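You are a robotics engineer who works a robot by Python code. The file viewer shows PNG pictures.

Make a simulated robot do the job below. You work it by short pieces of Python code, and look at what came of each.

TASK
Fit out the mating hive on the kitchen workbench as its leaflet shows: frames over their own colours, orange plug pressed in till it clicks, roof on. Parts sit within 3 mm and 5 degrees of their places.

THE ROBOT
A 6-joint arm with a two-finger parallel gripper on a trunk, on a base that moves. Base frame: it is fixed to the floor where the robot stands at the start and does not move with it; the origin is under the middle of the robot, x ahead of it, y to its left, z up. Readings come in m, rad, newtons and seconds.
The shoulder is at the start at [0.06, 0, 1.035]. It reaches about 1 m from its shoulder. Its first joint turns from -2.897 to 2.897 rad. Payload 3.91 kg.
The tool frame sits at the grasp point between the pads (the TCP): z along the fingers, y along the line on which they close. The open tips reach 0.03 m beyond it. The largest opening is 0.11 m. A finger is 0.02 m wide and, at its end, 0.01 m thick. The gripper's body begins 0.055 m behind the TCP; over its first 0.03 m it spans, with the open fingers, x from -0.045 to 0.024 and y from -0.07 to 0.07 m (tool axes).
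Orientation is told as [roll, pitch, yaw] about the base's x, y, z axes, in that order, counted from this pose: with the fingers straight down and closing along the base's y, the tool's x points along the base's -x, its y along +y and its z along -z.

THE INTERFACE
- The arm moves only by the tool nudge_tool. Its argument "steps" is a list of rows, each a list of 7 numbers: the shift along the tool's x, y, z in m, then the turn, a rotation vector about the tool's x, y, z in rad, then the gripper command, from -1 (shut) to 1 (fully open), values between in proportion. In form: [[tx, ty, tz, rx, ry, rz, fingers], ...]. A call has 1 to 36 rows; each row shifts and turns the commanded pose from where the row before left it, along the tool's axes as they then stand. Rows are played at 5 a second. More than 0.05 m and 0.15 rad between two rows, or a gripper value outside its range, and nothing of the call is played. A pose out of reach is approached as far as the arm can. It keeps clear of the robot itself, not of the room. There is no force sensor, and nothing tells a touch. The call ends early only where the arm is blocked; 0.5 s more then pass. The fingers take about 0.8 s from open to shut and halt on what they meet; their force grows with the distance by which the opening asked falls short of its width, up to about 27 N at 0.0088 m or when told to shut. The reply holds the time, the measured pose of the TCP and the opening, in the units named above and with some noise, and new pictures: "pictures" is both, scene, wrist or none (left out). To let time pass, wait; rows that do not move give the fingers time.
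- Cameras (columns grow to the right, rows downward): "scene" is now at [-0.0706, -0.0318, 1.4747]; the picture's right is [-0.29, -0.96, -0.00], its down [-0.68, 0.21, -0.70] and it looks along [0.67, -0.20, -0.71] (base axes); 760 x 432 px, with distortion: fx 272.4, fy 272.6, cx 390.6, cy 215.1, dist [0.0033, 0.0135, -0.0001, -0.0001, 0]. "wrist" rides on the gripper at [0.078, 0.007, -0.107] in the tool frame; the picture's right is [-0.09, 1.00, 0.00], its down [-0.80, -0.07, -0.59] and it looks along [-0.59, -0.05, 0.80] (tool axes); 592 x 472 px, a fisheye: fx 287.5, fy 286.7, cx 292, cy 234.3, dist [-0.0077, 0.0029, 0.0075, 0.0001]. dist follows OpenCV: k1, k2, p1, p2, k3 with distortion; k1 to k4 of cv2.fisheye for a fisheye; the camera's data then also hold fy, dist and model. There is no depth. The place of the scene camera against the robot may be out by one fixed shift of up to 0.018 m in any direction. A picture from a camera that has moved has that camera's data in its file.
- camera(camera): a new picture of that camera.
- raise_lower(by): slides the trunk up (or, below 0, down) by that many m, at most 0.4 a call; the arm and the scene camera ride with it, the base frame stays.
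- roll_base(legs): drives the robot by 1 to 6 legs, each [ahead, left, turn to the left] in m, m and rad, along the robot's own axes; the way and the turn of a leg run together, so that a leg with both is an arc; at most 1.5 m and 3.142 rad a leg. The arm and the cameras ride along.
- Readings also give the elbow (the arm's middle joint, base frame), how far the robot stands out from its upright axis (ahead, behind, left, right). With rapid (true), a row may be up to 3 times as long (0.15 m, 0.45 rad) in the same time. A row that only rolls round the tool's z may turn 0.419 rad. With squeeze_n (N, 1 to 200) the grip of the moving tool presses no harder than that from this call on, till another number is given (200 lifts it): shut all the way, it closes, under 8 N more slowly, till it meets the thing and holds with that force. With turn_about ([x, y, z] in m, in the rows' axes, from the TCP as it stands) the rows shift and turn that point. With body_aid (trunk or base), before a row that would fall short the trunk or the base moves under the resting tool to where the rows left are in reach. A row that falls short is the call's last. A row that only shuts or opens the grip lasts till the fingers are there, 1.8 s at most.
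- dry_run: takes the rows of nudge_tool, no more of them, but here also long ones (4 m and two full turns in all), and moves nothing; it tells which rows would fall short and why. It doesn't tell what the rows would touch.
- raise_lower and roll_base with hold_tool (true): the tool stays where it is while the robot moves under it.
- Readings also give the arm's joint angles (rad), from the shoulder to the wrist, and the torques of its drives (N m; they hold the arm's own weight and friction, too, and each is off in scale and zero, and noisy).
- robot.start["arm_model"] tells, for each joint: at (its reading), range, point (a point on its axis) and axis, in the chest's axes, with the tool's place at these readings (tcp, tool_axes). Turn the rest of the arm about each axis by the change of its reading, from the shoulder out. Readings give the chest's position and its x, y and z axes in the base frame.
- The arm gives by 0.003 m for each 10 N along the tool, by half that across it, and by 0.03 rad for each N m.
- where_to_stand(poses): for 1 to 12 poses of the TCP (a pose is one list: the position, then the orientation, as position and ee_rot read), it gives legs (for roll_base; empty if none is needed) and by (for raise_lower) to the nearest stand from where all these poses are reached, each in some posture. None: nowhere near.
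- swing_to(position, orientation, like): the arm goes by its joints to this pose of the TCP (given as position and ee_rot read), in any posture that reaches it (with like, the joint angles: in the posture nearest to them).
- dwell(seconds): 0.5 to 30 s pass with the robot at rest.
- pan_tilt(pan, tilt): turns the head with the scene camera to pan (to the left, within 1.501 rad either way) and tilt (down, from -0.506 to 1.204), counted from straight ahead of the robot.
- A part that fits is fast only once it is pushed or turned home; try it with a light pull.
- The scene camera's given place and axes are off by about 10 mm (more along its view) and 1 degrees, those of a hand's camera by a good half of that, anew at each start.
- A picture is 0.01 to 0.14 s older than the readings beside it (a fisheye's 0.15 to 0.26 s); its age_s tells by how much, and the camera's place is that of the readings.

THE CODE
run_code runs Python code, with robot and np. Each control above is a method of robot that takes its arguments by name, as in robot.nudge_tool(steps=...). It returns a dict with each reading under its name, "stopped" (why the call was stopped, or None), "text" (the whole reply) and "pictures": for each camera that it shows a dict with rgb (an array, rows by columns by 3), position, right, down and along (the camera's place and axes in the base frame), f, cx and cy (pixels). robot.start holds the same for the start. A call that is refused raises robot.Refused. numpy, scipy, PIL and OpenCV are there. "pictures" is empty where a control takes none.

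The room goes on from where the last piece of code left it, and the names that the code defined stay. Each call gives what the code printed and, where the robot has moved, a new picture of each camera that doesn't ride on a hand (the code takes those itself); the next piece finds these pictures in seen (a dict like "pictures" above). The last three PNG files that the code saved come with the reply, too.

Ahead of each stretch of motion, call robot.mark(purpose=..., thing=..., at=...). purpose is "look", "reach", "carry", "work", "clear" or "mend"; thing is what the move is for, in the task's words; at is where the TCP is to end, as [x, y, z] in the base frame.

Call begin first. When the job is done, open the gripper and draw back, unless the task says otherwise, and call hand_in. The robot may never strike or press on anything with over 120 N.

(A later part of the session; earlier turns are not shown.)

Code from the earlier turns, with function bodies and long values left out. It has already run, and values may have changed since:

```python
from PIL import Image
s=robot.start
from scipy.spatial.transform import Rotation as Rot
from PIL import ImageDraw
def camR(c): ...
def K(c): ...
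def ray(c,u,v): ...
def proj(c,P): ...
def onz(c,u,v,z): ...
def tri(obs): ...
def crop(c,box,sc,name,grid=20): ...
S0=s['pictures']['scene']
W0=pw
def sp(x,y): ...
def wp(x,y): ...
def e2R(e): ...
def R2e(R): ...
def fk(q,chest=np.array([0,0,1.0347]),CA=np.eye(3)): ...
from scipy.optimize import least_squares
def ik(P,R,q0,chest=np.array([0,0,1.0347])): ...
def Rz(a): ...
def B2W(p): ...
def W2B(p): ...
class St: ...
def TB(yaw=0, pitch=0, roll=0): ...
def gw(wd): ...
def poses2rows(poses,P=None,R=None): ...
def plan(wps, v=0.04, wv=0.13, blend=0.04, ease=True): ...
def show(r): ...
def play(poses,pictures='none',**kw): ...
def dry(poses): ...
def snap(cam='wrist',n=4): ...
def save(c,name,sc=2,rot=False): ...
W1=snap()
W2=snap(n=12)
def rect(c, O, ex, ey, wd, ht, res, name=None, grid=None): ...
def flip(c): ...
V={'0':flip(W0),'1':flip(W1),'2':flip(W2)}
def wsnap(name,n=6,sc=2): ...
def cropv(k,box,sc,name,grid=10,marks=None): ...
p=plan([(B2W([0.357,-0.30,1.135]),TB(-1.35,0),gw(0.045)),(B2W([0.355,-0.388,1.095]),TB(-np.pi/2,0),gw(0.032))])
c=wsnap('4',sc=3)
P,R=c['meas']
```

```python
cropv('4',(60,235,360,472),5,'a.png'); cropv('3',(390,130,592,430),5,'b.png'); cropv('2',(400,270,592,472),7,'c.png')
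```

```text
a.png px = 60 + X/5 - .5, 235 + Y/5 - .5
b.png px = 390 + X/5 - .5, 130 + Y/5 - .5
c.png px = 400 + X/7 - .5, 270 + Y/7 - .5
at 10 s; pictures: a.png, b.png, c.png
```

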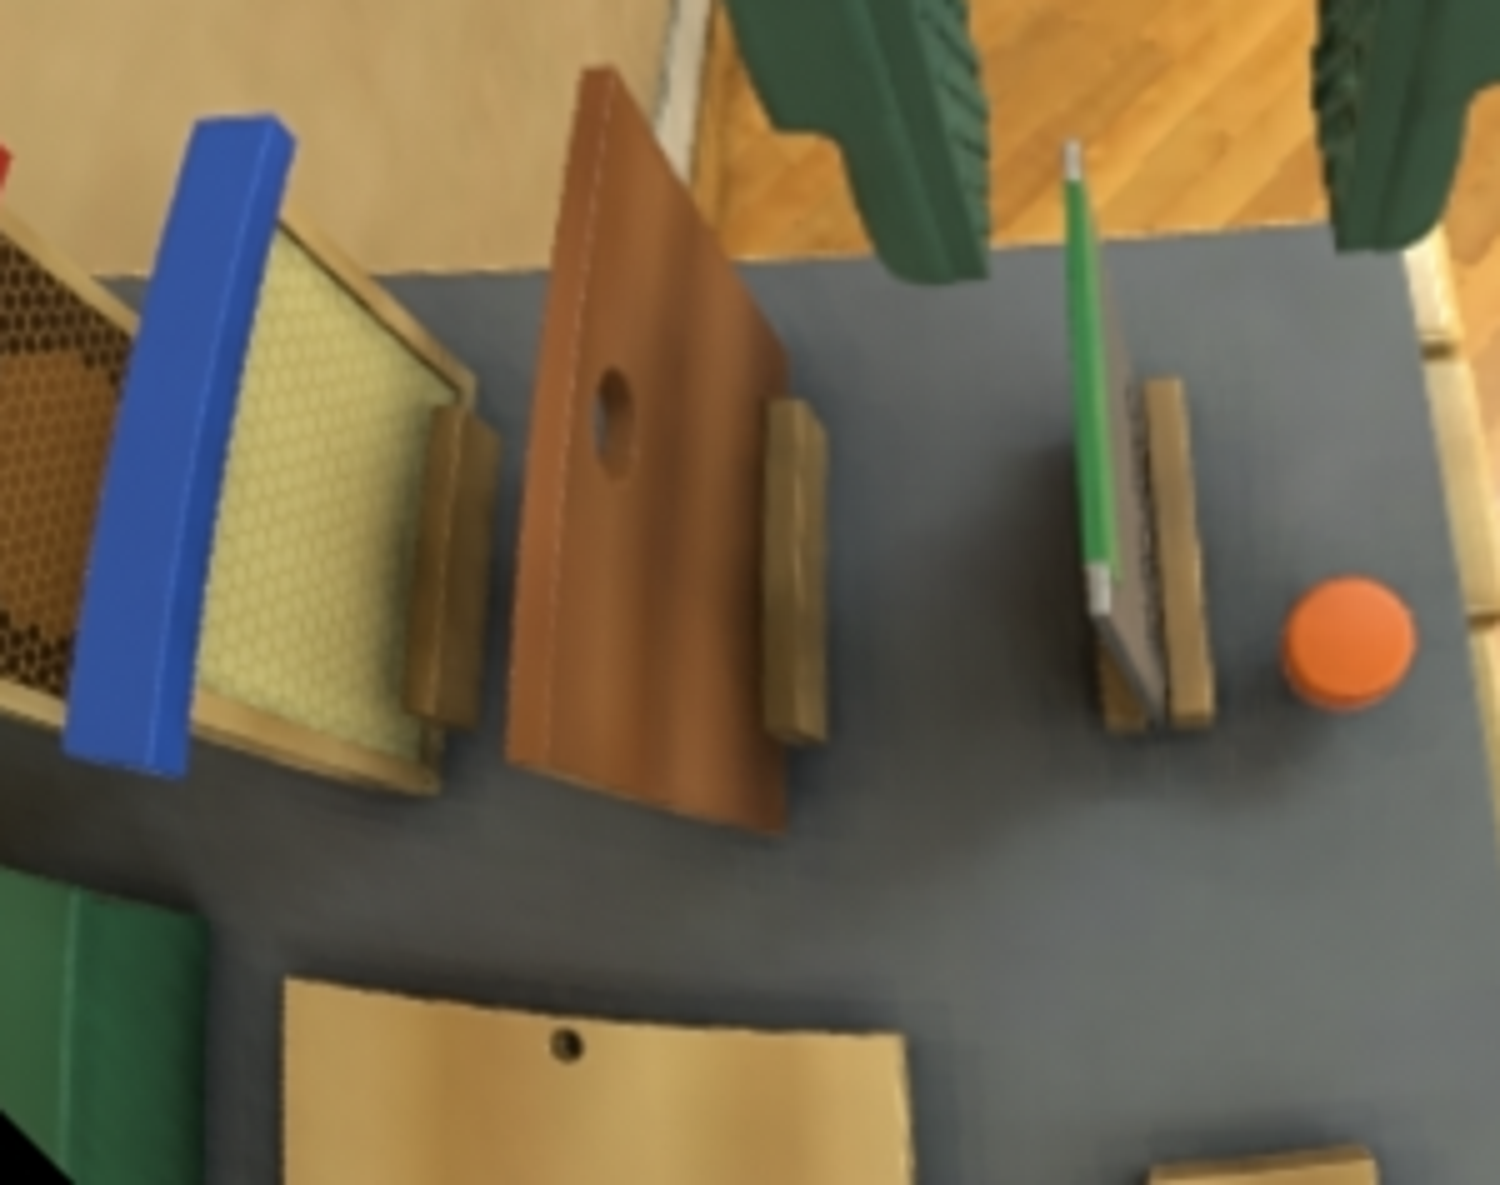

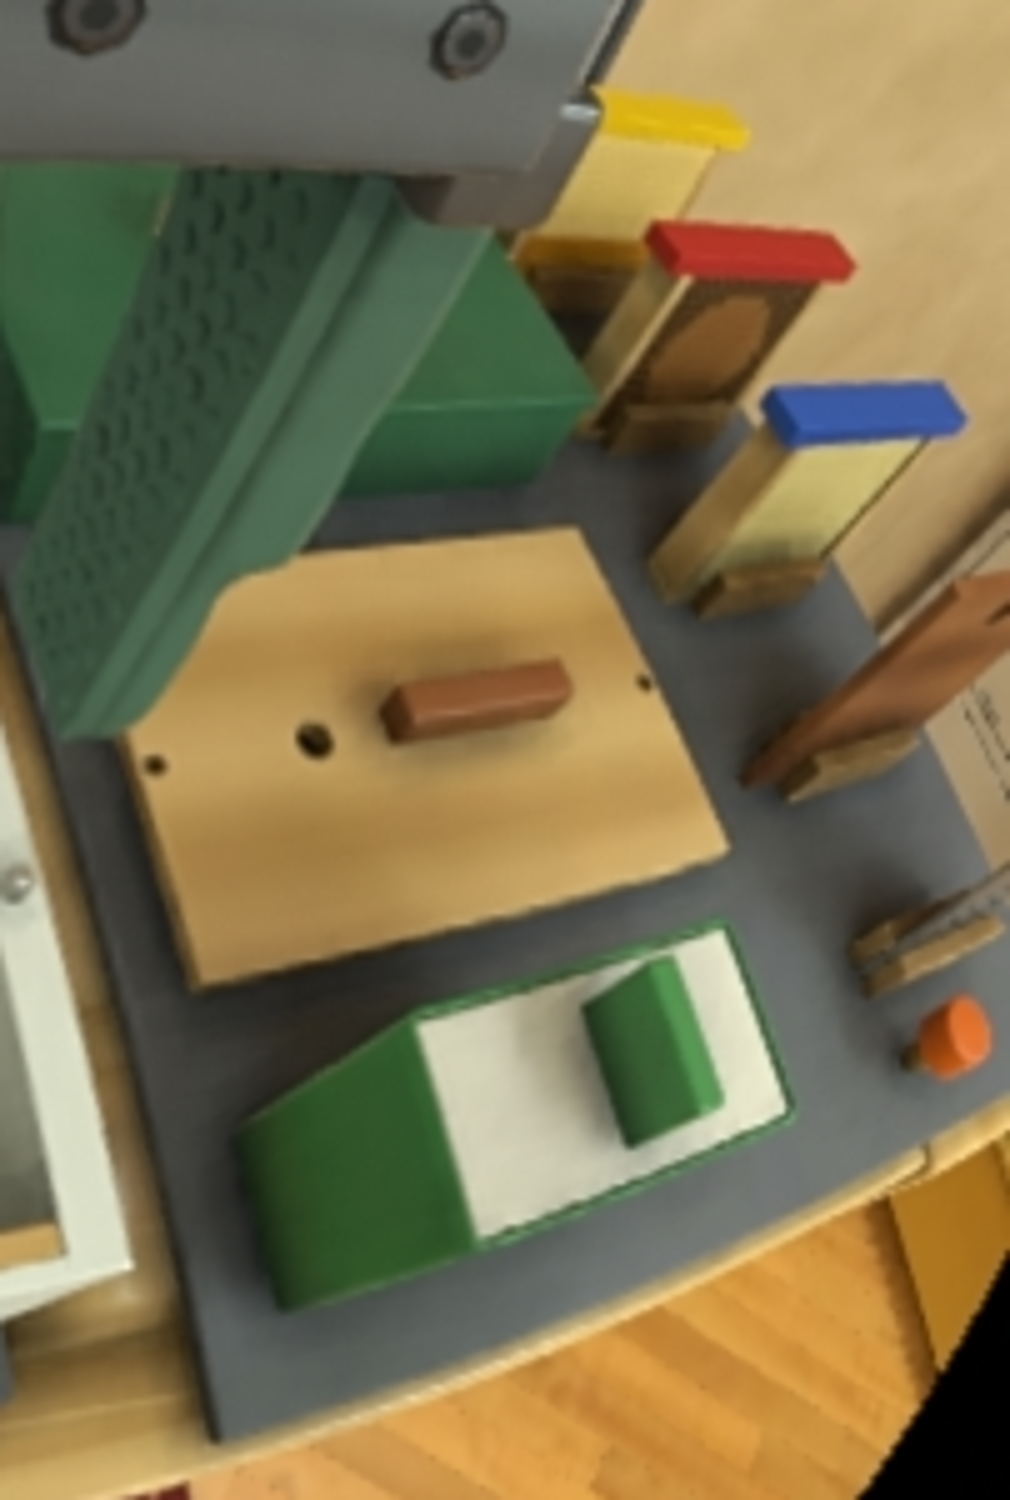

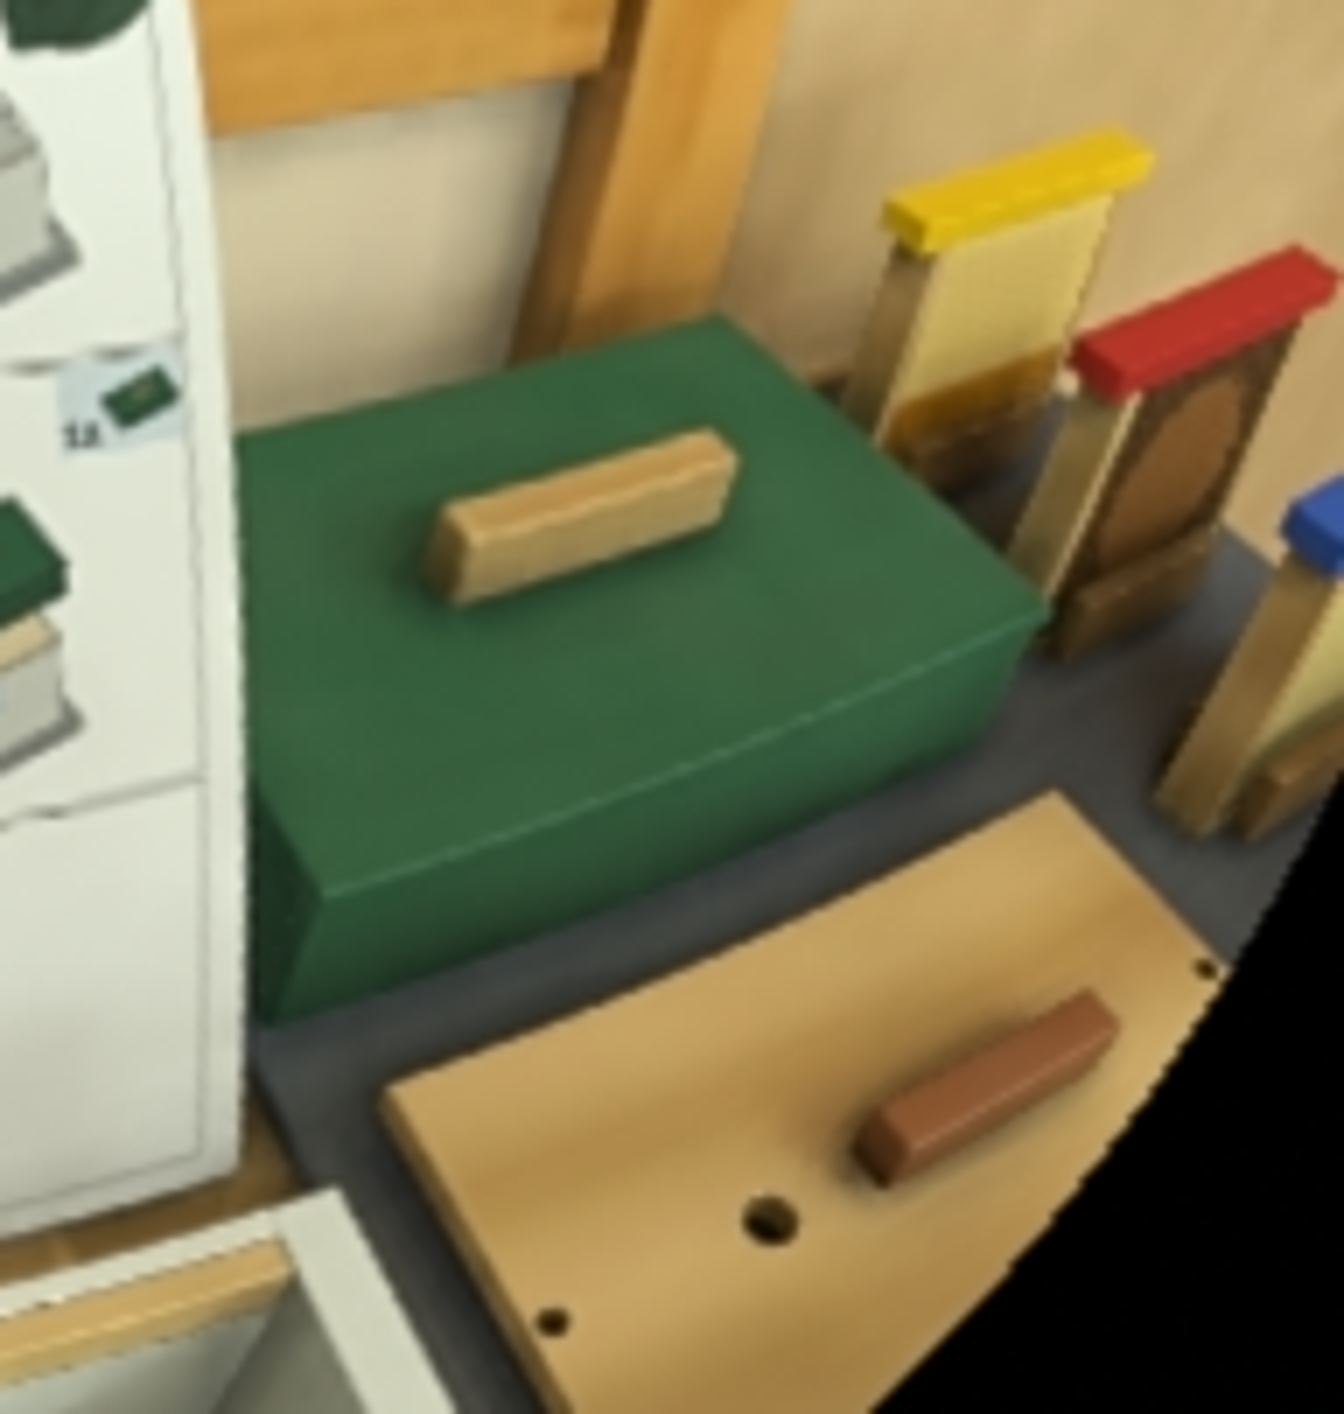

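```python
S4=snap('scene',n=6)
cropv('1',(40,310,260,472),7,'a.png'); cropv('0',(20,170,220,320),7,'b.png'); cropv(S4,(230,95,370,290),7,'c.png')
```

```text
a.png px = 40 + X/7 - .5, 310 + Y/7 - .5
b.png px = 20 + X/7 - .5, 170 + Y/7 - .5
c.png px = 230 + X/7 - .5, 95 + Y/7 - .5
at 10 s; pictures: a.png, b.png, c.png
```

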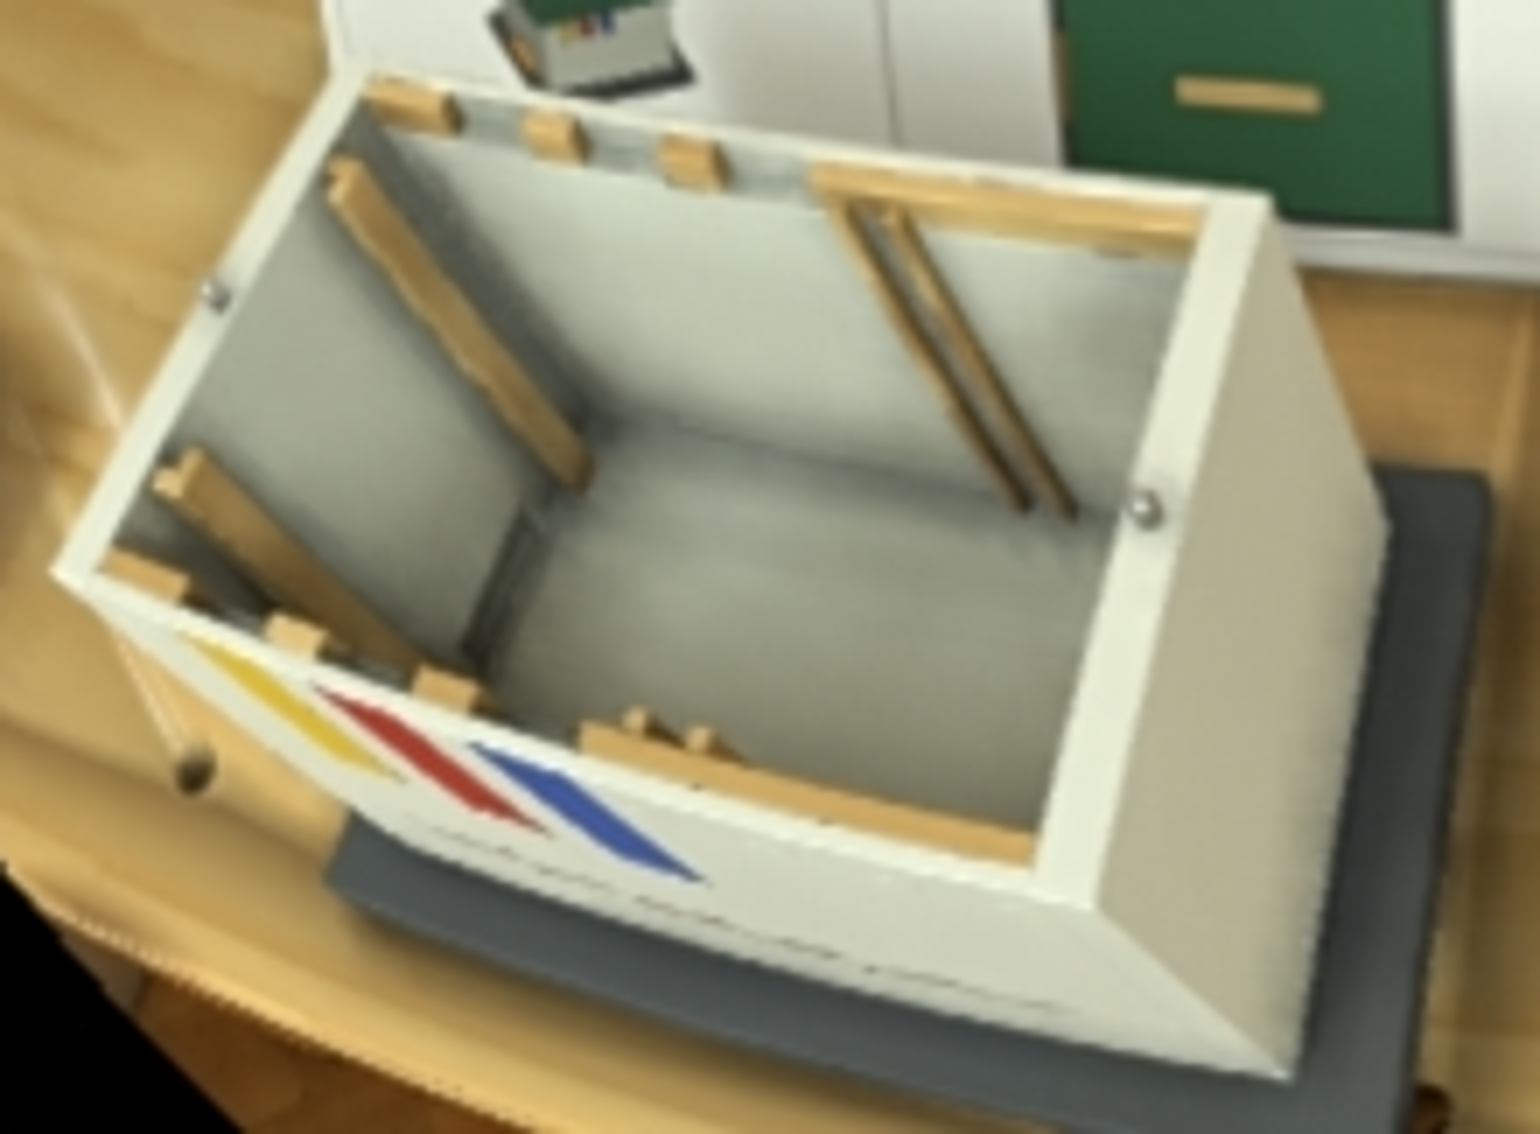

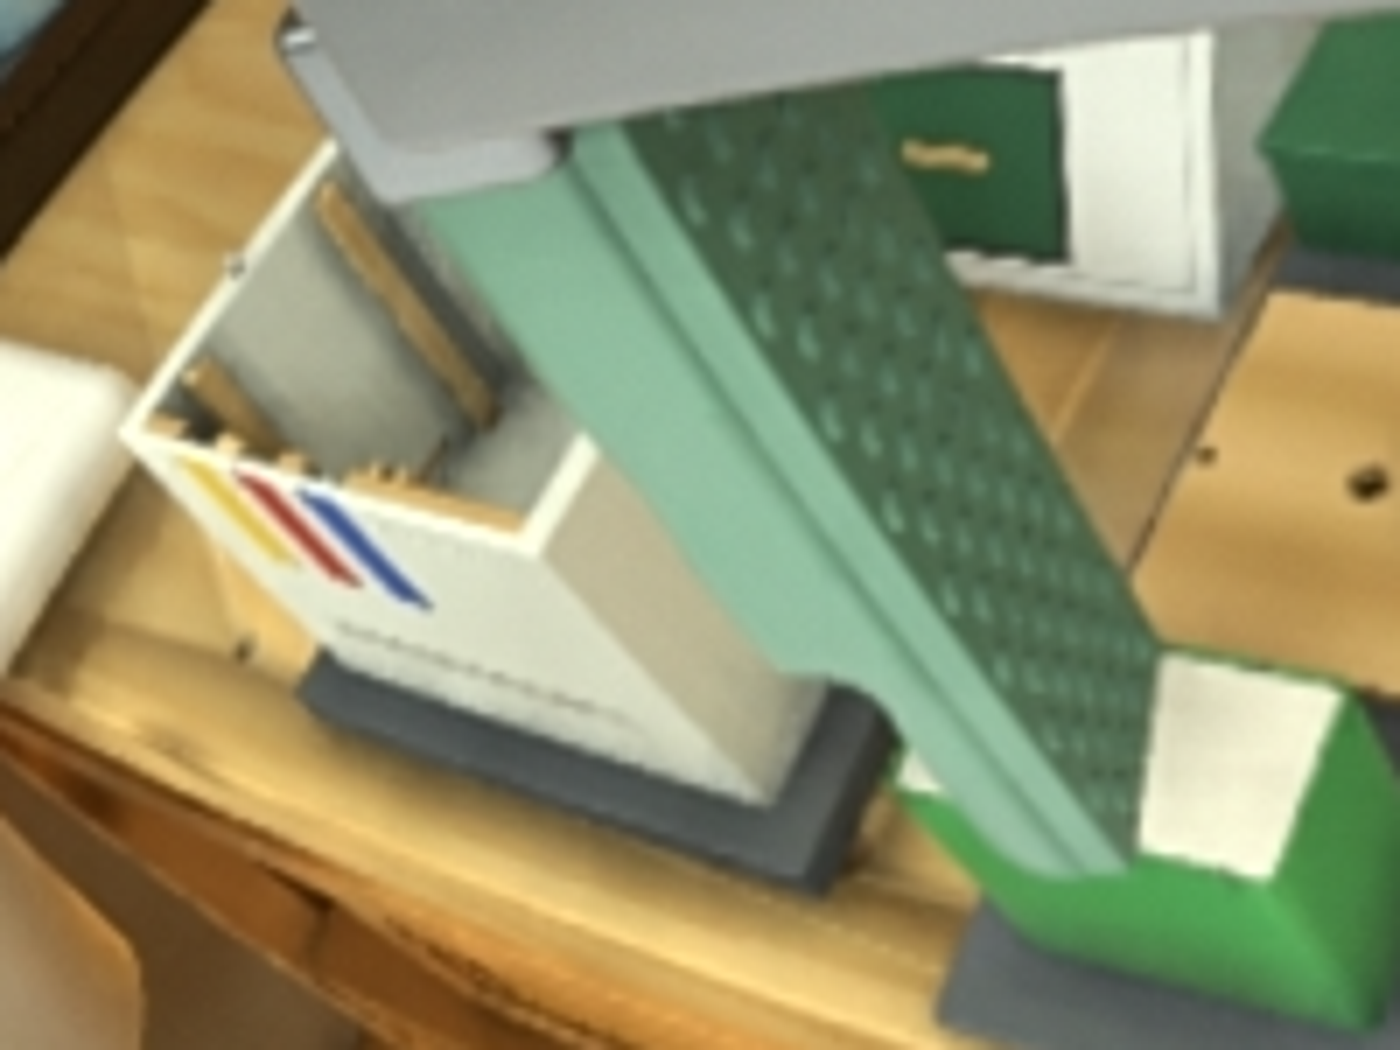

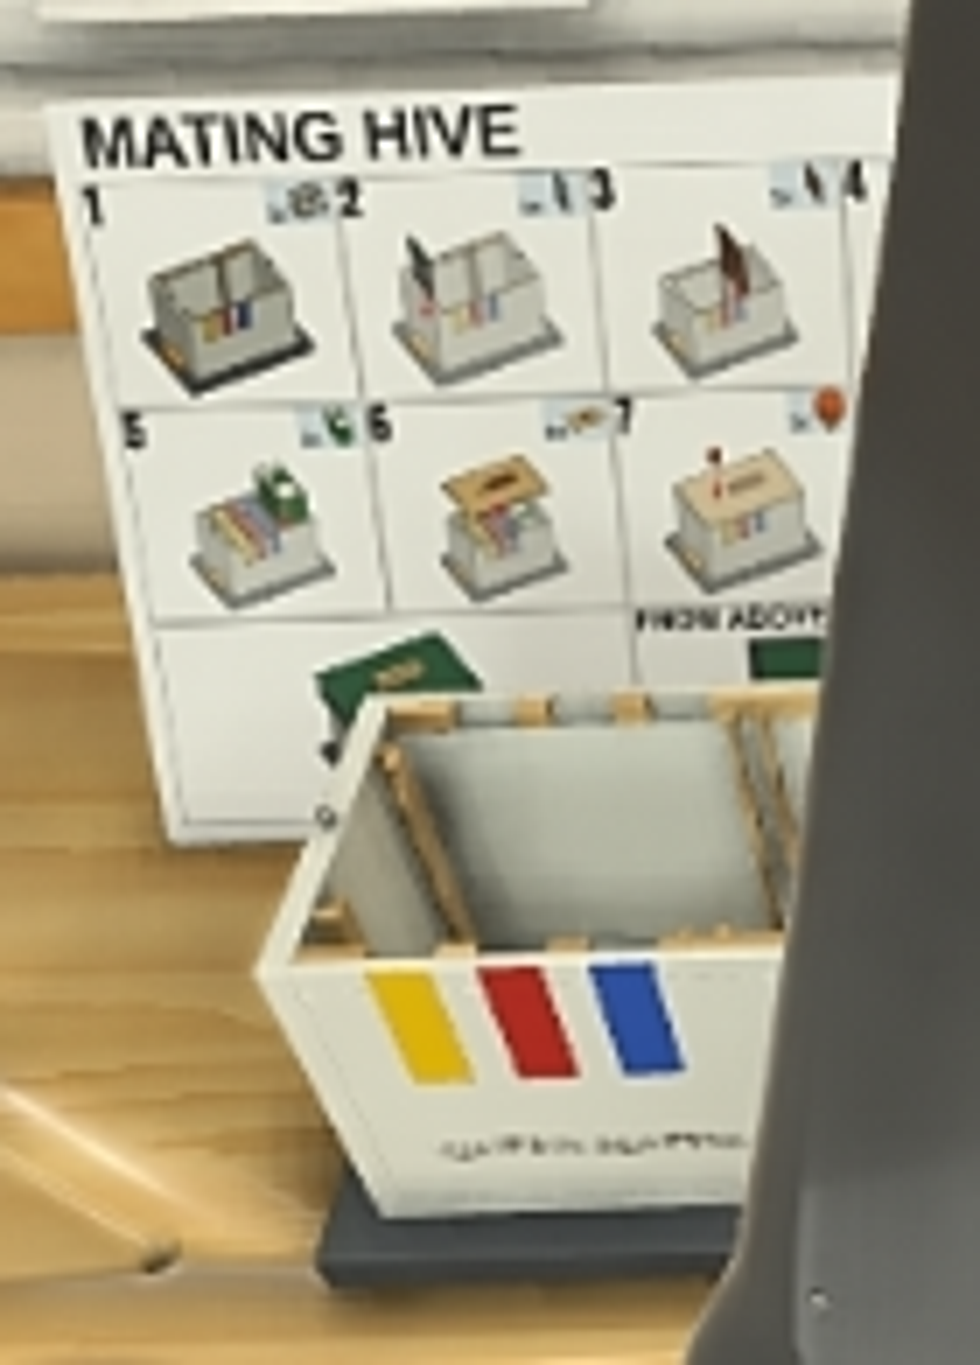

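```python
CR={'A0':('0',190,160,7),'B0':('0',20,170,7),'A1':('1',280,240,6),'B1':('1',40,310,7),'A2':('2',400,270,7),'A3':('3',120,230,5),'B3':('3',390,130,5),'A4':('4',60,235,5)}
def px(cr,X,Y):
    k,x0,y0,sc=CR[cr]; return k,x0+X/sc-.5,y0+Y/sc-.5
PT={
'bRh':dict(A0=(665,633),A1=(869,812),A2=(1205,968),B3=(645,683),A4=(567,1045)),
'bMh':dict(A0=(179,553),A1=(335,847),A2=(771,1221),B3=(315,741)),
'bLh':dict(A0=(15,524),A1=(118,844),A2=(553,1322),B3=(155,765)),
'bBR':dict(A0=(738,455),A1=(837,620),A2=(1056,789),B3=(578,527),A4=(285,977)),
'bFR':dict(A0=(637,857),A1=(940,1024),B3=(730,850),A4=(904,1036)),
'bBL':dict(A0=(80,362),A1=(106,637),A2=(388,1090)),
'bFL':dict(A1=(83,1079),B3=(201,985)),
'blk':dict(A0=(377,1025),A1=(794,1287)),
'plug':dict(A0=(847,1207),A1=(1288,1272),B3=(966,1031),A4=(1351,637)),
'eTL':dict(A0=(846,870),A1=(1411,986),A4=(1101,611)),
'eTR':dict(A0=(1196,922),A1=(1622,914),A4=(1072,141)),
'gL':dict(A0=(884,875),A1=(1428,974),A4=(1098,563)),
'gR':dict(A0=(1163,915),A1=(1606,916),A4=(1073,181)),
'dBL':dict(A0=(820,544),A1=(1222,702),A4=(507,759),B3=(955,582)),
'dBR':dict(A0=(1308,617),A1=(1546,633),A4=(584,69)),
'blBL':dict(A0=(858,294),A1=(1056,447),B3=(772,386),A4=(64,750)),
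'blBR':dict(A0=(1325,368),A1=(1395,414),B3=(945,380),A4=(197,120)),
'rFR':dict(A1=(873,466),A2=(1048,607),B3=(598,398)),
'rFL':dict(A0=(70,212),A1=(78,482),A2=(326,895)),
'hFR':dict(B0=(537,553),B1=(1092,909),A3=(1481,766)),
'hFL':dict(B0=(120,432),B1=(52,572),A3=(98,848)),
'hBR':dict(B1=(1270,197),A2=(337,1187),A3=(1312,70)),
'hiBR':dict(B1=(1211,207),A2=(281,1237),A3=(1258,90)),
'hiFR':dict(B0=(520,535),B1=(1033,868),A3=(1416,755)),
'hiFL':dict(B0=(150,428),B1=(100,568),A3=(154,828)),
'pinL':dict(B0=(236,266),B1=(214,295),A3=(152,461)),
'pinR':dict(B1=(1146,508),A3=(1365,383)),
'fBR':dict(A0=(155,765),A1=(655,1123),B3=(724,930)),
'fFR':dict(A0=(77,948),A1=(677,1358),B3=(787,1112)),
'fBL':dict(A1=(114,1141),B3=(418,1024)),
'fFL':dict(A1=(108,1380),B3=(479,1238)),
'ribL':dict(B1=(637,717),A3=(934,773)),
'ribR':dict(B1=(698,737),A3=(1015,764)),
'Ltip':dict(B1=(195,455),A3=(206,650)),
'Lout':dict(B1=(181,497),A3=(208,711)),
}
# nominal mount (flipped camera) from the mean of readings
def nominal():
    ps=[];rs=[]
    for k,c in V.items():
        P,R=c['meas']; ps.append(R.T@(c['position']-P)); rs.append(R.T@camR(c))
    return np.mean(ps,0),Rot.from_matrix(rs).mean().as_matrix(),np.std(ps,0)
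Mp,MR,sd=nominal(); print(Mp,MR,sd)
def toolpose(c):
    R=Rot.from_matrix(camR(c)).as_matrix()@MR.T; return c['position']-R@Mp,R
def mkcam(c,m,d=np.zeros(6)):
    P,R=toolpose(c); R=R@Rot.from_rotvec(d[3:]).as_matrix(); P=P+d[:3]
    Rc=R@Rot.from_rotvec(m[3:6]).as_matrix()@MR; o=dict(c); o['position']=P+R@(Mp+m[:3]); o['right'],o['down'],o['along']=Rc.T; o['tool']=(P,R); return o
def toolcam(m):
    o=dict(V['0']); Rc=Rot.from_rotvec(m[3:6]).as_matrix()@MR; o['position']=Mp+m[:3]; o['right'],o['down'],o['along']=Rc.T; return o
FING=[(0.1101,+1,px('A3',305,322)),(0.1101,-1,px('A3',1415,238)),(0.0323,+1,px('A4',988,279)),(0.0323,-1,px('A4',1336,251))]
def BA(sp_=0.0004,sr_=0.0015,usef=True):
    names=list(PT); vs=sorted({CR[cr][0] for n in names for cr in PT[n]})
    X0=[tri([(V[px(cr,*xy)[0]],*px(cr,*xy)[1:]) for cr,xy in PT[n].items()])[0] for n in names]
    def un(x): return x[:6],x[6:9],x[9:9+6*len(vs)].reshape(-1,6),x[9+6*len(vs):].reshape(-1,3)
    obs={k:[] for k in vs}
    for i,n in enumerate(names):
        for cr,xy in PT[n].items(): k,u,v=px(cr,*xy); obs[k].append((i,u,v))
    obs={k:np.array(o) for k,o in obs.items()}
    def f(x):
        m,fg,D,X=un(x); r=[m[:3]/0.005,m[3:]/0.01,(D/np.r_[[sp_]*3,[sr_]*3]).ravel(),(fg-[0.009,0,0.03])/[0.002,0.001,0.002]]
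        for k,d in zip(vs,D):
            o=obs[k]; r.append(((proj(mkcam(V[k],m,d),X[o[:,0].astype(int)])-o[:,1:])/0.35).ravel())
        if usef:
            tc=toolcam(m)
            for wd,sg,(k,u,v) in FING: r.append((proj(tc,[fg[0],sg*(wd/2+fg[1]),fg[2]])[0]-[u,v])/0.5)
        return np.concatenate(r)
    x0=np.r_[np.zeros(6),0.009,0,0.03,np.zeros(6*len(vs)),np.ravel(X0)]
    r=least_squares(f,x0,x_scale=0.001,loss='soft_l1',f_scale=2)
    m,fg,D,X=un(r.x); C=np.linalg.inv(r.jac.T@r.jac); sdv=np.sqrt(np.diag(C))
    print('cost',r.cost,len(r.fun)-len(x0),'m',m,'sd',sdv[:6],'fg',fg,'fing res',r.fun[-8:]*.5)
    for k,d in zip(vs,D): print(k,d)
    return m,dict(zip(vs,D)),dict(zip(names,X))
m,D,X=BA(usef=False); m,D,X=BA()
for n in X:
    print(n,W2B(X[n]),[np.round(proj(mkcam(V[px(cr,*xy)[0]],m,D[px(cr,*xy)[0]]),X[n])[0]-px(cr,*xy)[1:],1).tolist() for cr,xy in PT[n].items()])
for k,c in V.items():
    P,R=toolpose(c)
    if 'cmd' in c: print(k,'cam-derived minus cmd',W2B(P-c['cmd'][0])*1e3,W2B(Rot.from_matrix(R@c['cmd'][1].T).as_rotvec()))
```

```text
[ 0.0781  0.0057 -0.1076] [[ 0.0888  0.801  -0.5921]
 [-0.996   0.0712 -0.0531]
 [-0.0003  0.5945  0.8041]] [0.0009 0.0003 0.0006]
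cost 63.24352909312601 109 m [-0.0065 -0.0032  0.0081  0.0025  0.0012 -0.0039] sd [0.0007 0.0006 0.0013 0.0014 0.0021 0.0017] fg [0.009 0.    0.03 ] fing res [ 0.5818  0.2126 -0.0922 -0.0203  0.0563  0.025   0.5442 -0.315 ]
0 [ 0.0003  0.0004  0.0001 -0.0019 -0.0003  0.    ]
1 [-0.0009 -0.0007  0.0003  0.0024  0.0048 -0.0032]
2 [ 0.0004  0.0001 -0.0001 -0.0023 -0.001   0.0016]
3 [-0.      0.     -0.      0.0026 -0.0014  0.0001]
4 [ 0.      0.     -0.0004 -0.0004  0.      0.0005]
cost 68.3137438978186 117 m [-0.0069 -0.0033  0.0094  0.0023  0.002  -0.0024] sd [0.0007 0.0003 0.0012 0.0014 0.0019 0.0015] fg [0.0108 0.0006 0.0251] fing res [ 0.019  -0.48   -0.3736  0.1931  0.022  -0.1119  0.3579  0.3763]
0 [ 0.0002  0.0004  0.0001 -0.0023 -0.0003 -0.0002]
1 [-0.0012 -0.0007  0.0003  0.0027  0.0049 -0.0034]
2 [ 0.0002  0.0001 -0.0001 -0.0017 -0.0006  0.0016]
3 [ 0.0002 -0.      0.0001  0.0026 -0.0018  0.    ]
4 [ 0.0001  0.     -0.0004 -0.0002 -0.0001  0.0003]
bRh [ 0.4785 -0.2903  0.9153] [[0.4, 0.2], [0.1, 0.1], [-0.0, 0.2], [0.0, -0.3], [-0.1, 0.3]]
bMh [ 0.4772 -0.1457  0.9156] [[-0.1, 0.1], [0.0, -0.1], [-0.1, 0.1], [0.2, -0.2]]
bLh [ 0.4768 -0.0912  0.9159] [[-0.0, 0.2], [-0.1, 0.0], [-0.1, 0.1], [0.2, -0.2]]
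bBR [ 0.5434 -0.2959  0.9151] [[-0.2, 0.1], [0.1, 0.0], [-0.1, 0.1], [0.0, -0.2], [0.0, -0.1]]
bFR [ 0.4129 -0.2965  0.9141] [[-0.3, -1.1], [0.1, 0.8], [0.0, 0.5], [-0.3, -0.2]]
bBL [ 0.5411 -0.0854  0.9158] [[-0.0, 0.1], [-0.1, 0.4], [-0.0, -0.4]]
bFL [ 0.4122 -0.0858  0.9149] [[0.0, -0.1], [0.0, 0.1]]
blk [ 0.3506 -0.246   0.9171] [[0.0, -0.0], [-0.0, 0.0]]
plug [ 0.3252 -0.3668  0.9273] [[0.3, 0.0], [-0.1, 0.4], [0.3, -0.2], [-0.1, 0.2]]
eTL [ 0.3661 -0.3562  1.0154] [[0.4, -0.1], [-0.4, -0.7], [0.3, 0.0]]
eTR [ 0.3667 -0.4257  1.0145] [[-0.1, 0.3], [0.4, -0.1], [-0.2, 0.1]]
gL [ 0.3664 -0.3629  1.0146] [[-0.3, 0.1], [0.2, 0.3], [-0.2, -0.1]]
gR [ 0.3668 -0.4185  1.0156] [[-0.3, 0.1], [0.1, 0.2], [-0.2, -0.1]]
dBL [ 0.4438 -0.3366  1.0152] [[0.2, -0.1], [0.3, -0.7], [0.4, 0.2], [-0.4, -0.2]]
dBR [ 0.4449 -0.4447  1.0146] [[-0.0, 0.1], [0.1, 0.0], [-0.1, -0.0]]
blBL [ 0.5352 -0.3303  0.9989] [[0.2, -0.1], [-0.2, 0.1], [0.2, -0.2], [0.1, 0.0]]
blBR [ 0.5353 -0.4496  0.9998] [[-0.1, -0.7], [-0.4, -0.0], [-0.0, 0.1], [0.4, -0.2]]
rFR [ 0.5758 -0.3055  0.9467] [[0.0, -0.1], [0.0, 0.1], [-0.0, -0.0]]
rFL [ 0.5732 -0.0763  0.9472] [[0.0, 0.9], [-0.1, -0.5], [0.1, -0.0]]
hFR [0.3366 0.0019 1.0366] [[-0.0, -0.1], [0.1, -0.2], [-0.0, 0.2]]
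hFL [0.3355 0.2107 1.0364] [[0.1, -0.1], [-0.1, 0.1], [0.0, -0.0]]
hBR [0.4649 0.0015 1.0368] [[0.2, 0.0], [0.4, 0.2], [-0.5, -0.2]]
hiBR [0.4613 0.0119 1.0364] [[-0.2, 0.3], [-0.4, -0.3], [0.5, 0.1]]
hiFR [0.3407 0.0118 1.0364] [[0.0, -0.3], [0.1, 0.1], [-0.1, 0.1]]
hiFL [0.3401 0.202  1.0341] [[-0.5, 0.0], [-0.1, 0.5], [0.1, -0.3]]
pinL [0.4005 0.2066 1.0381] [[0.4, -0.0], [-0.1, -0.3], [0.0, 0.2]]
pinR [0.4015 0.0077 1.0388] [[-0.0, 0.0], [-0.0, -0.0]]
fBR [ 0.3744 -0.1974  0.9873] [[-0.1, -0.3], [0.3, 0.2], [-0.2, 0.0]]
fFR [ 0.326  -0.1962  0.988 ] [[-0.2, 0.0], [0.3, -0.3], [-0.1, 0.2]]
fBL [ 0.3734 -0.0944  0.9899] [[0.0, -0.1], [0.0, 0.1]]
fFL [ 0.3257 -0.0953  0.9892] [[0.0, -0.1], [0.0, 0.1]]
ribL [0.3491 0.0824 1.0343] [[-0.1, 0.1], [0.0, -0.1]]
ribR [0.349  0.0708 1.0344] [[0.1, -0.2], [-0.0, 0.1]]
Ltip [0.37   0.196  1.0319] [[0.2, -0.3], [-0.1, 0.2]]
Lout [0.3603 0.195  1.0312] [[-0.2, 0.3], [0.1, -0.2]]
1 cam-derived minus cmd [ 0.5117  2.5432 -1.8196] [-0.0035  0.0009 -0.0058]
2 cam-derived minus cmd [ 0.9617  0.9209 -0.7275] [-0.0023  0.0019 -0.0004]
3 cam-derived minus cmd [-0.7064  3.154  -0.9782] [ 0.0022 -0.0046  0.0015]
4 cam-derived minus cmd [0.7659 0.3516 0.3318] [-0.0034 -0.0008 -0.0007]
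at 10 s; pictures: none, as the robot has not moved
```

```python
for i in range(3):
    c=robot.camera(camera='wrist')['pictures']['wrist']; print(c['position'],c['along'],c['age_s'])
print(V['4']['position'],V['4']['along'])
def BA(pri,intr=False,quiet=False,fprior=[0.002,0.001,0.002]):
    names=list(PT); vs=sorted({CR[cr][0] for n in names for cr in PT[n]})
    X0=[tri([(V[px(cr,*xy)[0]],*px(cr,*xy)[1:]) for cr,xy in PT[n].items()])[0] for n in names]
    def un(x): return x[:6],x[6:9],x[9:12],x[12:12+6*len(vs)].reshape(-1,6),x[12+6*len(vs):].reshape(-1,3)
    obs={k:[] for k in vs}
    for i,n in enumerate(names):
        for cr,xy in PT[n].items(): k,u,v=px(cr,*xy); obs[k].append((i,u,v))
    obs={k:np.array(o) for k,o in obs.items()}
    SG=np.array([[pri.get(k,pri['*'])[0]]*3+[pri.get(k,pri['*'])[1]]*3 for k in vs])
    def ii(c,I): c=dict(c); c['f']*=1+I[0]; c['fy']*=1+I[0]; c['cx']+=I[1]*287; c['cy']+=I[2]*287; return c
    def f(x):
        m,fg,I,D,X=un(x); r=[m[:3]/0.005,m[3:]/0.01,(D/SG).ravel(),(fg-[0.009,0,0.03])/fprior,I/(0.01 if intr else 1e-5)]
        for k,d in zip(vs,D):
            o=obs[k]; r.append(((proj(ii(mkcam(V[k],m,d),I),X[o[:,0].astype(int)])-o[:,1:])/0.3).ravel())
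        tc=ii(toolcam(m),I)
        for wd,sg,(k,u,v) in FING: r.append((proj(tc,[fg[0],sg*(wd/2+fg[1]),fg[2]])[0]-[u,v])/0.5)
        return np.concatenate(r)
    x0=np.r_[np.zeros(6),0.009,0,0.03,0,0,0,np.zeros(6*len(vs)),np.ravel(X0)]
    r=least_squares(f,x0,x_scale=0.001,loss='soft_l1',f_scale=2)
    m,fg,I,D,X=un(r.x); C=np.linalg.inv(r.jac.T@r.jac); sdv=np.sqrt(np.diag(C))
    print('cost',round(r.cost,1),len(r.fun)-len(x0),'m',m,'sd',sdv[:6],'fg',fg,'I',I)
    if not quiet:
        for k,d in zip(vs,D): print('  ',k,d)
    X=dict(zip(names,X)); print('   ',[(n,W2B(X[n])) for n in ['eTL','eTR','hFL','hFR']])
    return m,dict(zip(vs,D)),X
BA({'*':(1e-5,1e-5),'1':(.003,.01)});BA({'*':(1e-5,1e-5),'1':(.003,.01)},True)
BA({'*':(3e-4,1e-3),'1':(.003,.01)});BA({'*':(3e-4,1e-3),'1':(.003,.01)},True);
m,D,X=BA({'*':(6e-4,3e-3)}); BA({'*':(6e-4,3e-3)},True);
```

```text
[ 0.2619 -0.397   1.2027] [-0.2152 -0.557  -0.8021] 0.221
[ 0.2619 -0.397   1.2027] [-0.2152 -0.557  -0.8021] 0.221
[ 0.2619 -0.397   1.2027] [-0.2152 -0.557  -0.8021] 0.221
[ 0.2619 -0.397   1.2027] [-0.2152 -0.557  -0.8021]
cost 125.4 117 m [-0.0062 -0.0031  0.0082  0.0019 -0.0008 -0.0039] sd [0.0005 0.0002 0.0004 0.0008 0.0012 0.0007] fg [0.0107 0.0008 0.0244] I [-0.  0. -0.]
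   0 [-0.  0. -0. -0.  0. -0.]
   1 [-0.0008 -0.0012  0.0005  0.0021  0.0071 -0.0039]
   2 [ 0.  0. -0. -0. -0.  0.]
   3 [ 0. -0.  0.  0. -0. -0.]
   4 [ 0. -0. -0. -0. -0.  0.]
    [('eTL', array([ 0.3664, -0.3563,  1.0166])), ('eTR', array([ 0.3671, -0.4261,  1.0156])), ('hFL', array([0.3349, 0.2122, 1.0364])), ('hFR', array([0.3363, 0.0022, 1.0371]))]
cost 93.0 117 m [-0.0056 -0.0036  0.0099  0.021   0.0026  0.0084] sd [0.0006 0.0002 0.0006 0.0029 0.0019 0.0018] fg [0.0114 0.0007 0.0252] I [-0.0009  0.0246  0.0035]
   0 [-0.  0. -0. -0.  0.  0.]
   1 [-0.0016 -0.0013  0.0005  0.0021  0.0062 -0.0059]
   2 [ 0.  0. -0. -0. -0.  0.]
   3 [ 0. -0.  0.  0. -0. -0.]
   4 [-0. -0. -0.  0. -0. -0.]
    [('eTL', array([ 0.3664, -0.356 ,  1.0151])), ('eTR', array([ 0.3671, -0.4259,  1.0141])), ('hFL', array([0.3347, 0.2124, 1.0357])), ('hFR', array([0.336 , 0.0026, 1.0361]))]
cost 69.0 117 m [-0.0074 -0.0031  0.0102  0.0027  0.0014 -0.0007] sd [0.0006 0.0002 0.001  0.0012 0.0016 0.0012] fg [0.0102 0.0006 0.0257] I [-0.  0. -0.]
   0 [-0.0001  0.0002  0.     -0.0011  0.0007 -0.0009]
   1 [-0.002  -0.002   0.0004  0.0016  0.0063 -0.0048]
   2 [-0.      0.0001 -0.0001 -0.0005  0.0001  0.0012]
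   3 [ 0.0001 -0.0002  0.0002  0.0036 -0.0007 -0.0004]
   4 [ 0.     -0.0001 -0.0002 -0.0002 -0.0002  0.    ]
    [('eTL', array([ 0.3661, -0.3569,  1.0154])), ('eTR', array([ 0.3666, -0.4262,  1.0146])), ('hFL', array([0.3362, 0.2112, 1.0344])), ('hFR', array([0.3371, 0.0012, 1.0352]))]
cost 66.5 117 m [-0.0076 -0.0033  0.0111  0.0057  0.0016  0.0014] sd [0.0008 0.0003 0.0011 0.0036 0.0026 0.0022] fg [0.0101 0.0006 0.0262] I [-0.0023  0.0046  0.0009]
   0 [-0.0001  0.0001 -0.0001 -0.0006  0.0011 -0.0001]
   1 [-0.0019 -0.0019  0.0005  0.002   0.0064 -0.0048]
   2 [ 0.      0.0001 -0.0001 -0.0008 -0.0001  0.0006]
   3 [ 0.0001 -0.0002  0.0003  0.0025 -0.0007 -0.0007]
   4 [ 0.     -0.0001 -0.0001 -0.0001 -0.0002  0.0001]
    [('eTL', array([ 0.3661, -0.357 ,  1.015 ])), ('eTR', array([ 0.3666, -0.4263,  1.0142])), ('hFL', array([0.3361, 0.2111, 1.035 ])), ('hFR', array([0.3372, 0.0016, 1.0351]))]
cost 68.6 117 m [-0.0072 -0.0032  0.0102  0.0024  0.0024 -0.001 ] sd [0.0008 0.0003 0.0015 0.0019 0.0026 0.002 ] fg [0.0105 0.0006 0.0258] I [-0.  0. -0.]
   0 [ 0.0003  0.0004  0.0002 -0.0027  0.0004 -0.0006]
   1 [-0.0013 -0.0009  0.0004  0.0028  0.0059 -0.004 ]
   2 [ 0.0001  0.0001 -0.     -0.0009 -0.0015  0.0026]
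   3 [ 0.0004  0.0001 -0.      0.0035 -0.0026  0.0001]
   4 [ 0.0001  0.0001 -0.0006 -0.0006 -0.0003 -0.0003]
    [('eTL', array([ 0.366 , -0.3563,  1.015 ])), ('eTR', array([ 0.3666, -0.4257,  1.0141])), ('hFL', array([0.3361, 0.2106, 1.0357])), ('hFR', array([0.3371, 0.002 , 1.0357]))]
cost 67.9 117 m [-0.0075 -0.0033  0.0107  0.0029  0.0018 -0.0004] sd [0.0009 0.0004 0.0016 0.0041 0.0038 0.0029] fg [0.0103 0.0006 0.0259] I [-0.0023  0.0012  0.0003]
   0 [ 0.0003  0.0004  0.0001 -0.0018  0.0011  0.0002]
   1 [-0.0011 -0.0009  0.0004  0.0031  0.0059 -0.004 ]
   2 [ 0.0001  0.0002 -0.0001 -0.0016 -0.0022  0.0017]
   3 [ 0.0004  0.0001  0.0001  0.0025 -0.0024 -0.0006]
   4 [ 0.      0.0001 -0.0005 -0.0003 -0.0006  0.0006]
    [('eTL', array([ 0.3661, -0.3566,  1.015 ])), ('eTR', array([ 0.3666, -0.4259,  1.0141])), ('hFL', array([0.3361, 0.2107, 1.0361])), ('hFR', array([0.3372, 0.0021, 1.0358]))]
at 10 s; pictures: none, as the robot has not moved
```

```python
def toolpose(c):
    R=Rot.from_matrix(camR(c)).as_matrix()@MR.T; P=c['position']-R@Mp
    P2,R2=c['meas']; return (P+P2)/2,Rot.from_matrix([R,R2]).mean().as_matrix()
m,D,X=BA({'*':(4e-4,2e-3),'1':(.001,.004)})
def CAM(k): return mkcam(V[k],m,D.get(k,np.zeros(6)))
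def T(**o):
    P,res=tri([(CAM(px(cr,*xy)[0]),*px(cr,*xy)[1:]) for cr,xy in o.items()]); return W2B(P),np.round(res,1).tolist()
print('div bottom',T(A4=(786,833),A1=(1040,947),A0=(810,822),B3=(750,790)))
print('rib bottom L',T(A3=(882,420),B1=(1025,512)),'R',T(A3=(930,418),B1=(1072,520)))
print('rail bottom',T(A3=(432,520),B1=(585,492),B0=(487,428)))
print('blue bottom',T(A4=(437,793),A1=(982,715),B3=(672,603)))
print('mat corner',T(B3=(218,1441),B0=(938,1020)))
print('hive bottom FR',T(B1=(1294,1083),B0=(771,806)))
for n in X: print(n,W2B(X[n]))
U=B2W([1,0,0]); Vv=B2W([0,1,0]); Z=np.array([0,0,1.])
def topview(c,u0,u1,v0,v1,z,res,name,grid=0.01,lines=None):
    im=rect(c,B2W([u1,v1,z]),-Vv,-U,v1-v0,u1-u0,res); im=Image.fromarray(im); d=ImageDraw.Draw(im)
    for u in np.arange(np.ceil(u0/grid)*grid,u1,grid):
        Y=(u1-u)/res; d.line([(0,Y),(12,Y)],fill='magenta'); d.text((14,Y-5),'%.3f'%u,fill='magenta')
    for v in np.arange(np.ceil(v0/grid)*grid,v1,grid):
        Xx=(v1-v)/res; d.line([(Xx,0),(Xx,12)],fill='magenta'); d.text((Xx-14,13),'%.3f'%v,fill='magenta')
    for L in lines or []: d.line([((v1-p[1])/res,(u1-p[0])/res) for p in L],fill='red')
    if name: im.save(name)
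    print(name,'v = %.4f - X*%g ; u = %.4f - Y*%g'%(v1,res,u1,res))
    return im
topview(CAM('3'),0.325,0.475,-0.01,0.22,1.035,0.00015,'a.png'); topview(CAM('1'),0.325,0.475,-0.01,0.22,1.035,0.00015,'b.png');
```

```text
cost 68.3 117 m [-0.007  -0.0032  0.0115  0.0029  0.0011 -0.0007] sd [0.0007 0.0003 0.0012 0.0015 0.0021 0.0016] fg [0.0106 0.0006 0.0269] I [-0.  0. -0.]
   0 [ 0.0001  0.0001  0.0002 -0.0013  0.0001 -0.0015]
   1 [-0.0019 -0.0018  0.0011  0.0039  0.0071 -0.0036]
   2 [ 0.      0.0001 -0.0001 -0.0009 -0.0005  0.0008]
   3 [ 0.0001 -0.0001  0.0001  0.0038 -0.0009  0.0006]
   4 [-0.      0.0001 -0.0004 -0.0007  0.      0.0001]
    [('eTL', array([ 0.3661, -0.3572,  1.014 ])), ('eTR', array([ 0.3666, -0.4266,  1.0132])), ('hFL', array([0.3361, 0.2107, 1.0334])), ('hFR', array([0.337 , 0.0012, 1.034 ]))]
div bottom (array([ 0.437 , -0.3387,  0.8986]), [[0.4, -0.3], [-0.4, 0.1], [0.0, -0.0], [0.1, -0.3]])
rib bottom L (array([0.4529, 0.0816, 0.9128]), [[0.0, -0.1], [-0.0, 0.0]]) R (array([0.4524, 0.0698, 0.9135]), [[0.0, -0.2], [-0.0, 0.2]])
rail bottom (array([0.4308, 0.1918, 0.9176]), [[0.5, -0.4], [-0.8, 0.0], [0.2, 0.1]])
blue bottom (array([ 0.5145, -0.3421,  0.9001]), [[0.7, 0.2], [0.1, -0.4], [-0.1, -0.0]])
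mat corner (array([ 0.2959, -0.0739,  0.8909]), [[0.0, -0.2], [-0.1, 0.1]])
hive bottom FR (array([0.3366, 0.0003, 0.9054]), [[0.1, -0.3], [-0.1, 0.2]])
bRh [ 0.4785 -0.2916  0.9134]
bMh [ 0.4776 -0.147   0.9132]
bLh [ 0.4774 -0.0923  0.9134]
bBR [ 0.5434 -0.2972  0.9134]
bFR [ 0.4129 -0.2976  0.9125]
bBL [ 0.5418 -0.0866  0.9134]
bFL [ 0.4126 -0.087   0.9123]
blk [ 0.3506 -0.2472  0.9156]
plug [ 0.3251 -0.3678  0.926 ]
eTL [ 0.3661 -0.3572  1.014 ]
eTR [ 0.3666 -0.4266  1.0132]
gL [ 0.3664 -0.3638  1.0133]
gR [ 0.3667 -0.4194  1.0144]
dBL [ 0.4437 -0.3377  1.0138]
dBR [ 0.4448 -0.4456  1.0133]
blBL [ 0.5352 -0.3316  0.9973]
blBR [ 0.535  -0.4506  0.9985]
rFR [ 0.5757 -0.3066  0.9452]
rFL [ 0.5739 -0.0775  0.945 ]
hFR [0.337  0.0012 1.034 ]
hFL [0.3361 0.2107 1.0334]
hBR [0.4658 0.0006 1.0341]
hiBR [0.4622 0.011  1.0337]
hiFR [0.3411 0.0111 1.0337]
hiFL [0.3408 0.2019 1.0312]
pinL [0.4013 0.2066 1.0351]
pinR [0.4022 0.0069 1.0361]
fBR [ 0.3746 -0.1985  0.9853]
fFR [ 0.3262 -0.1974  0.986 ]
fBL [ 0.3738 -0.0956  0.9873]
fFL [ 0.326  -0.0964  0.9866]
ribL [0.3496 0.082  1.0314]
ribR [0.3496 0.0703 1.0315]
Ltip [0.3707 0.1958 1.0292]
Lout [0.3609 0.1949 1.0284]
a.png v = 0.2200 - X*0.00015 ; u = 0.4750 - Y*0.00015
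b.png v = 0.2200 - X*0.00015 ; u = 0.4750 - Y*0.00015
at 10 s; pictures: a.png, b.png
```

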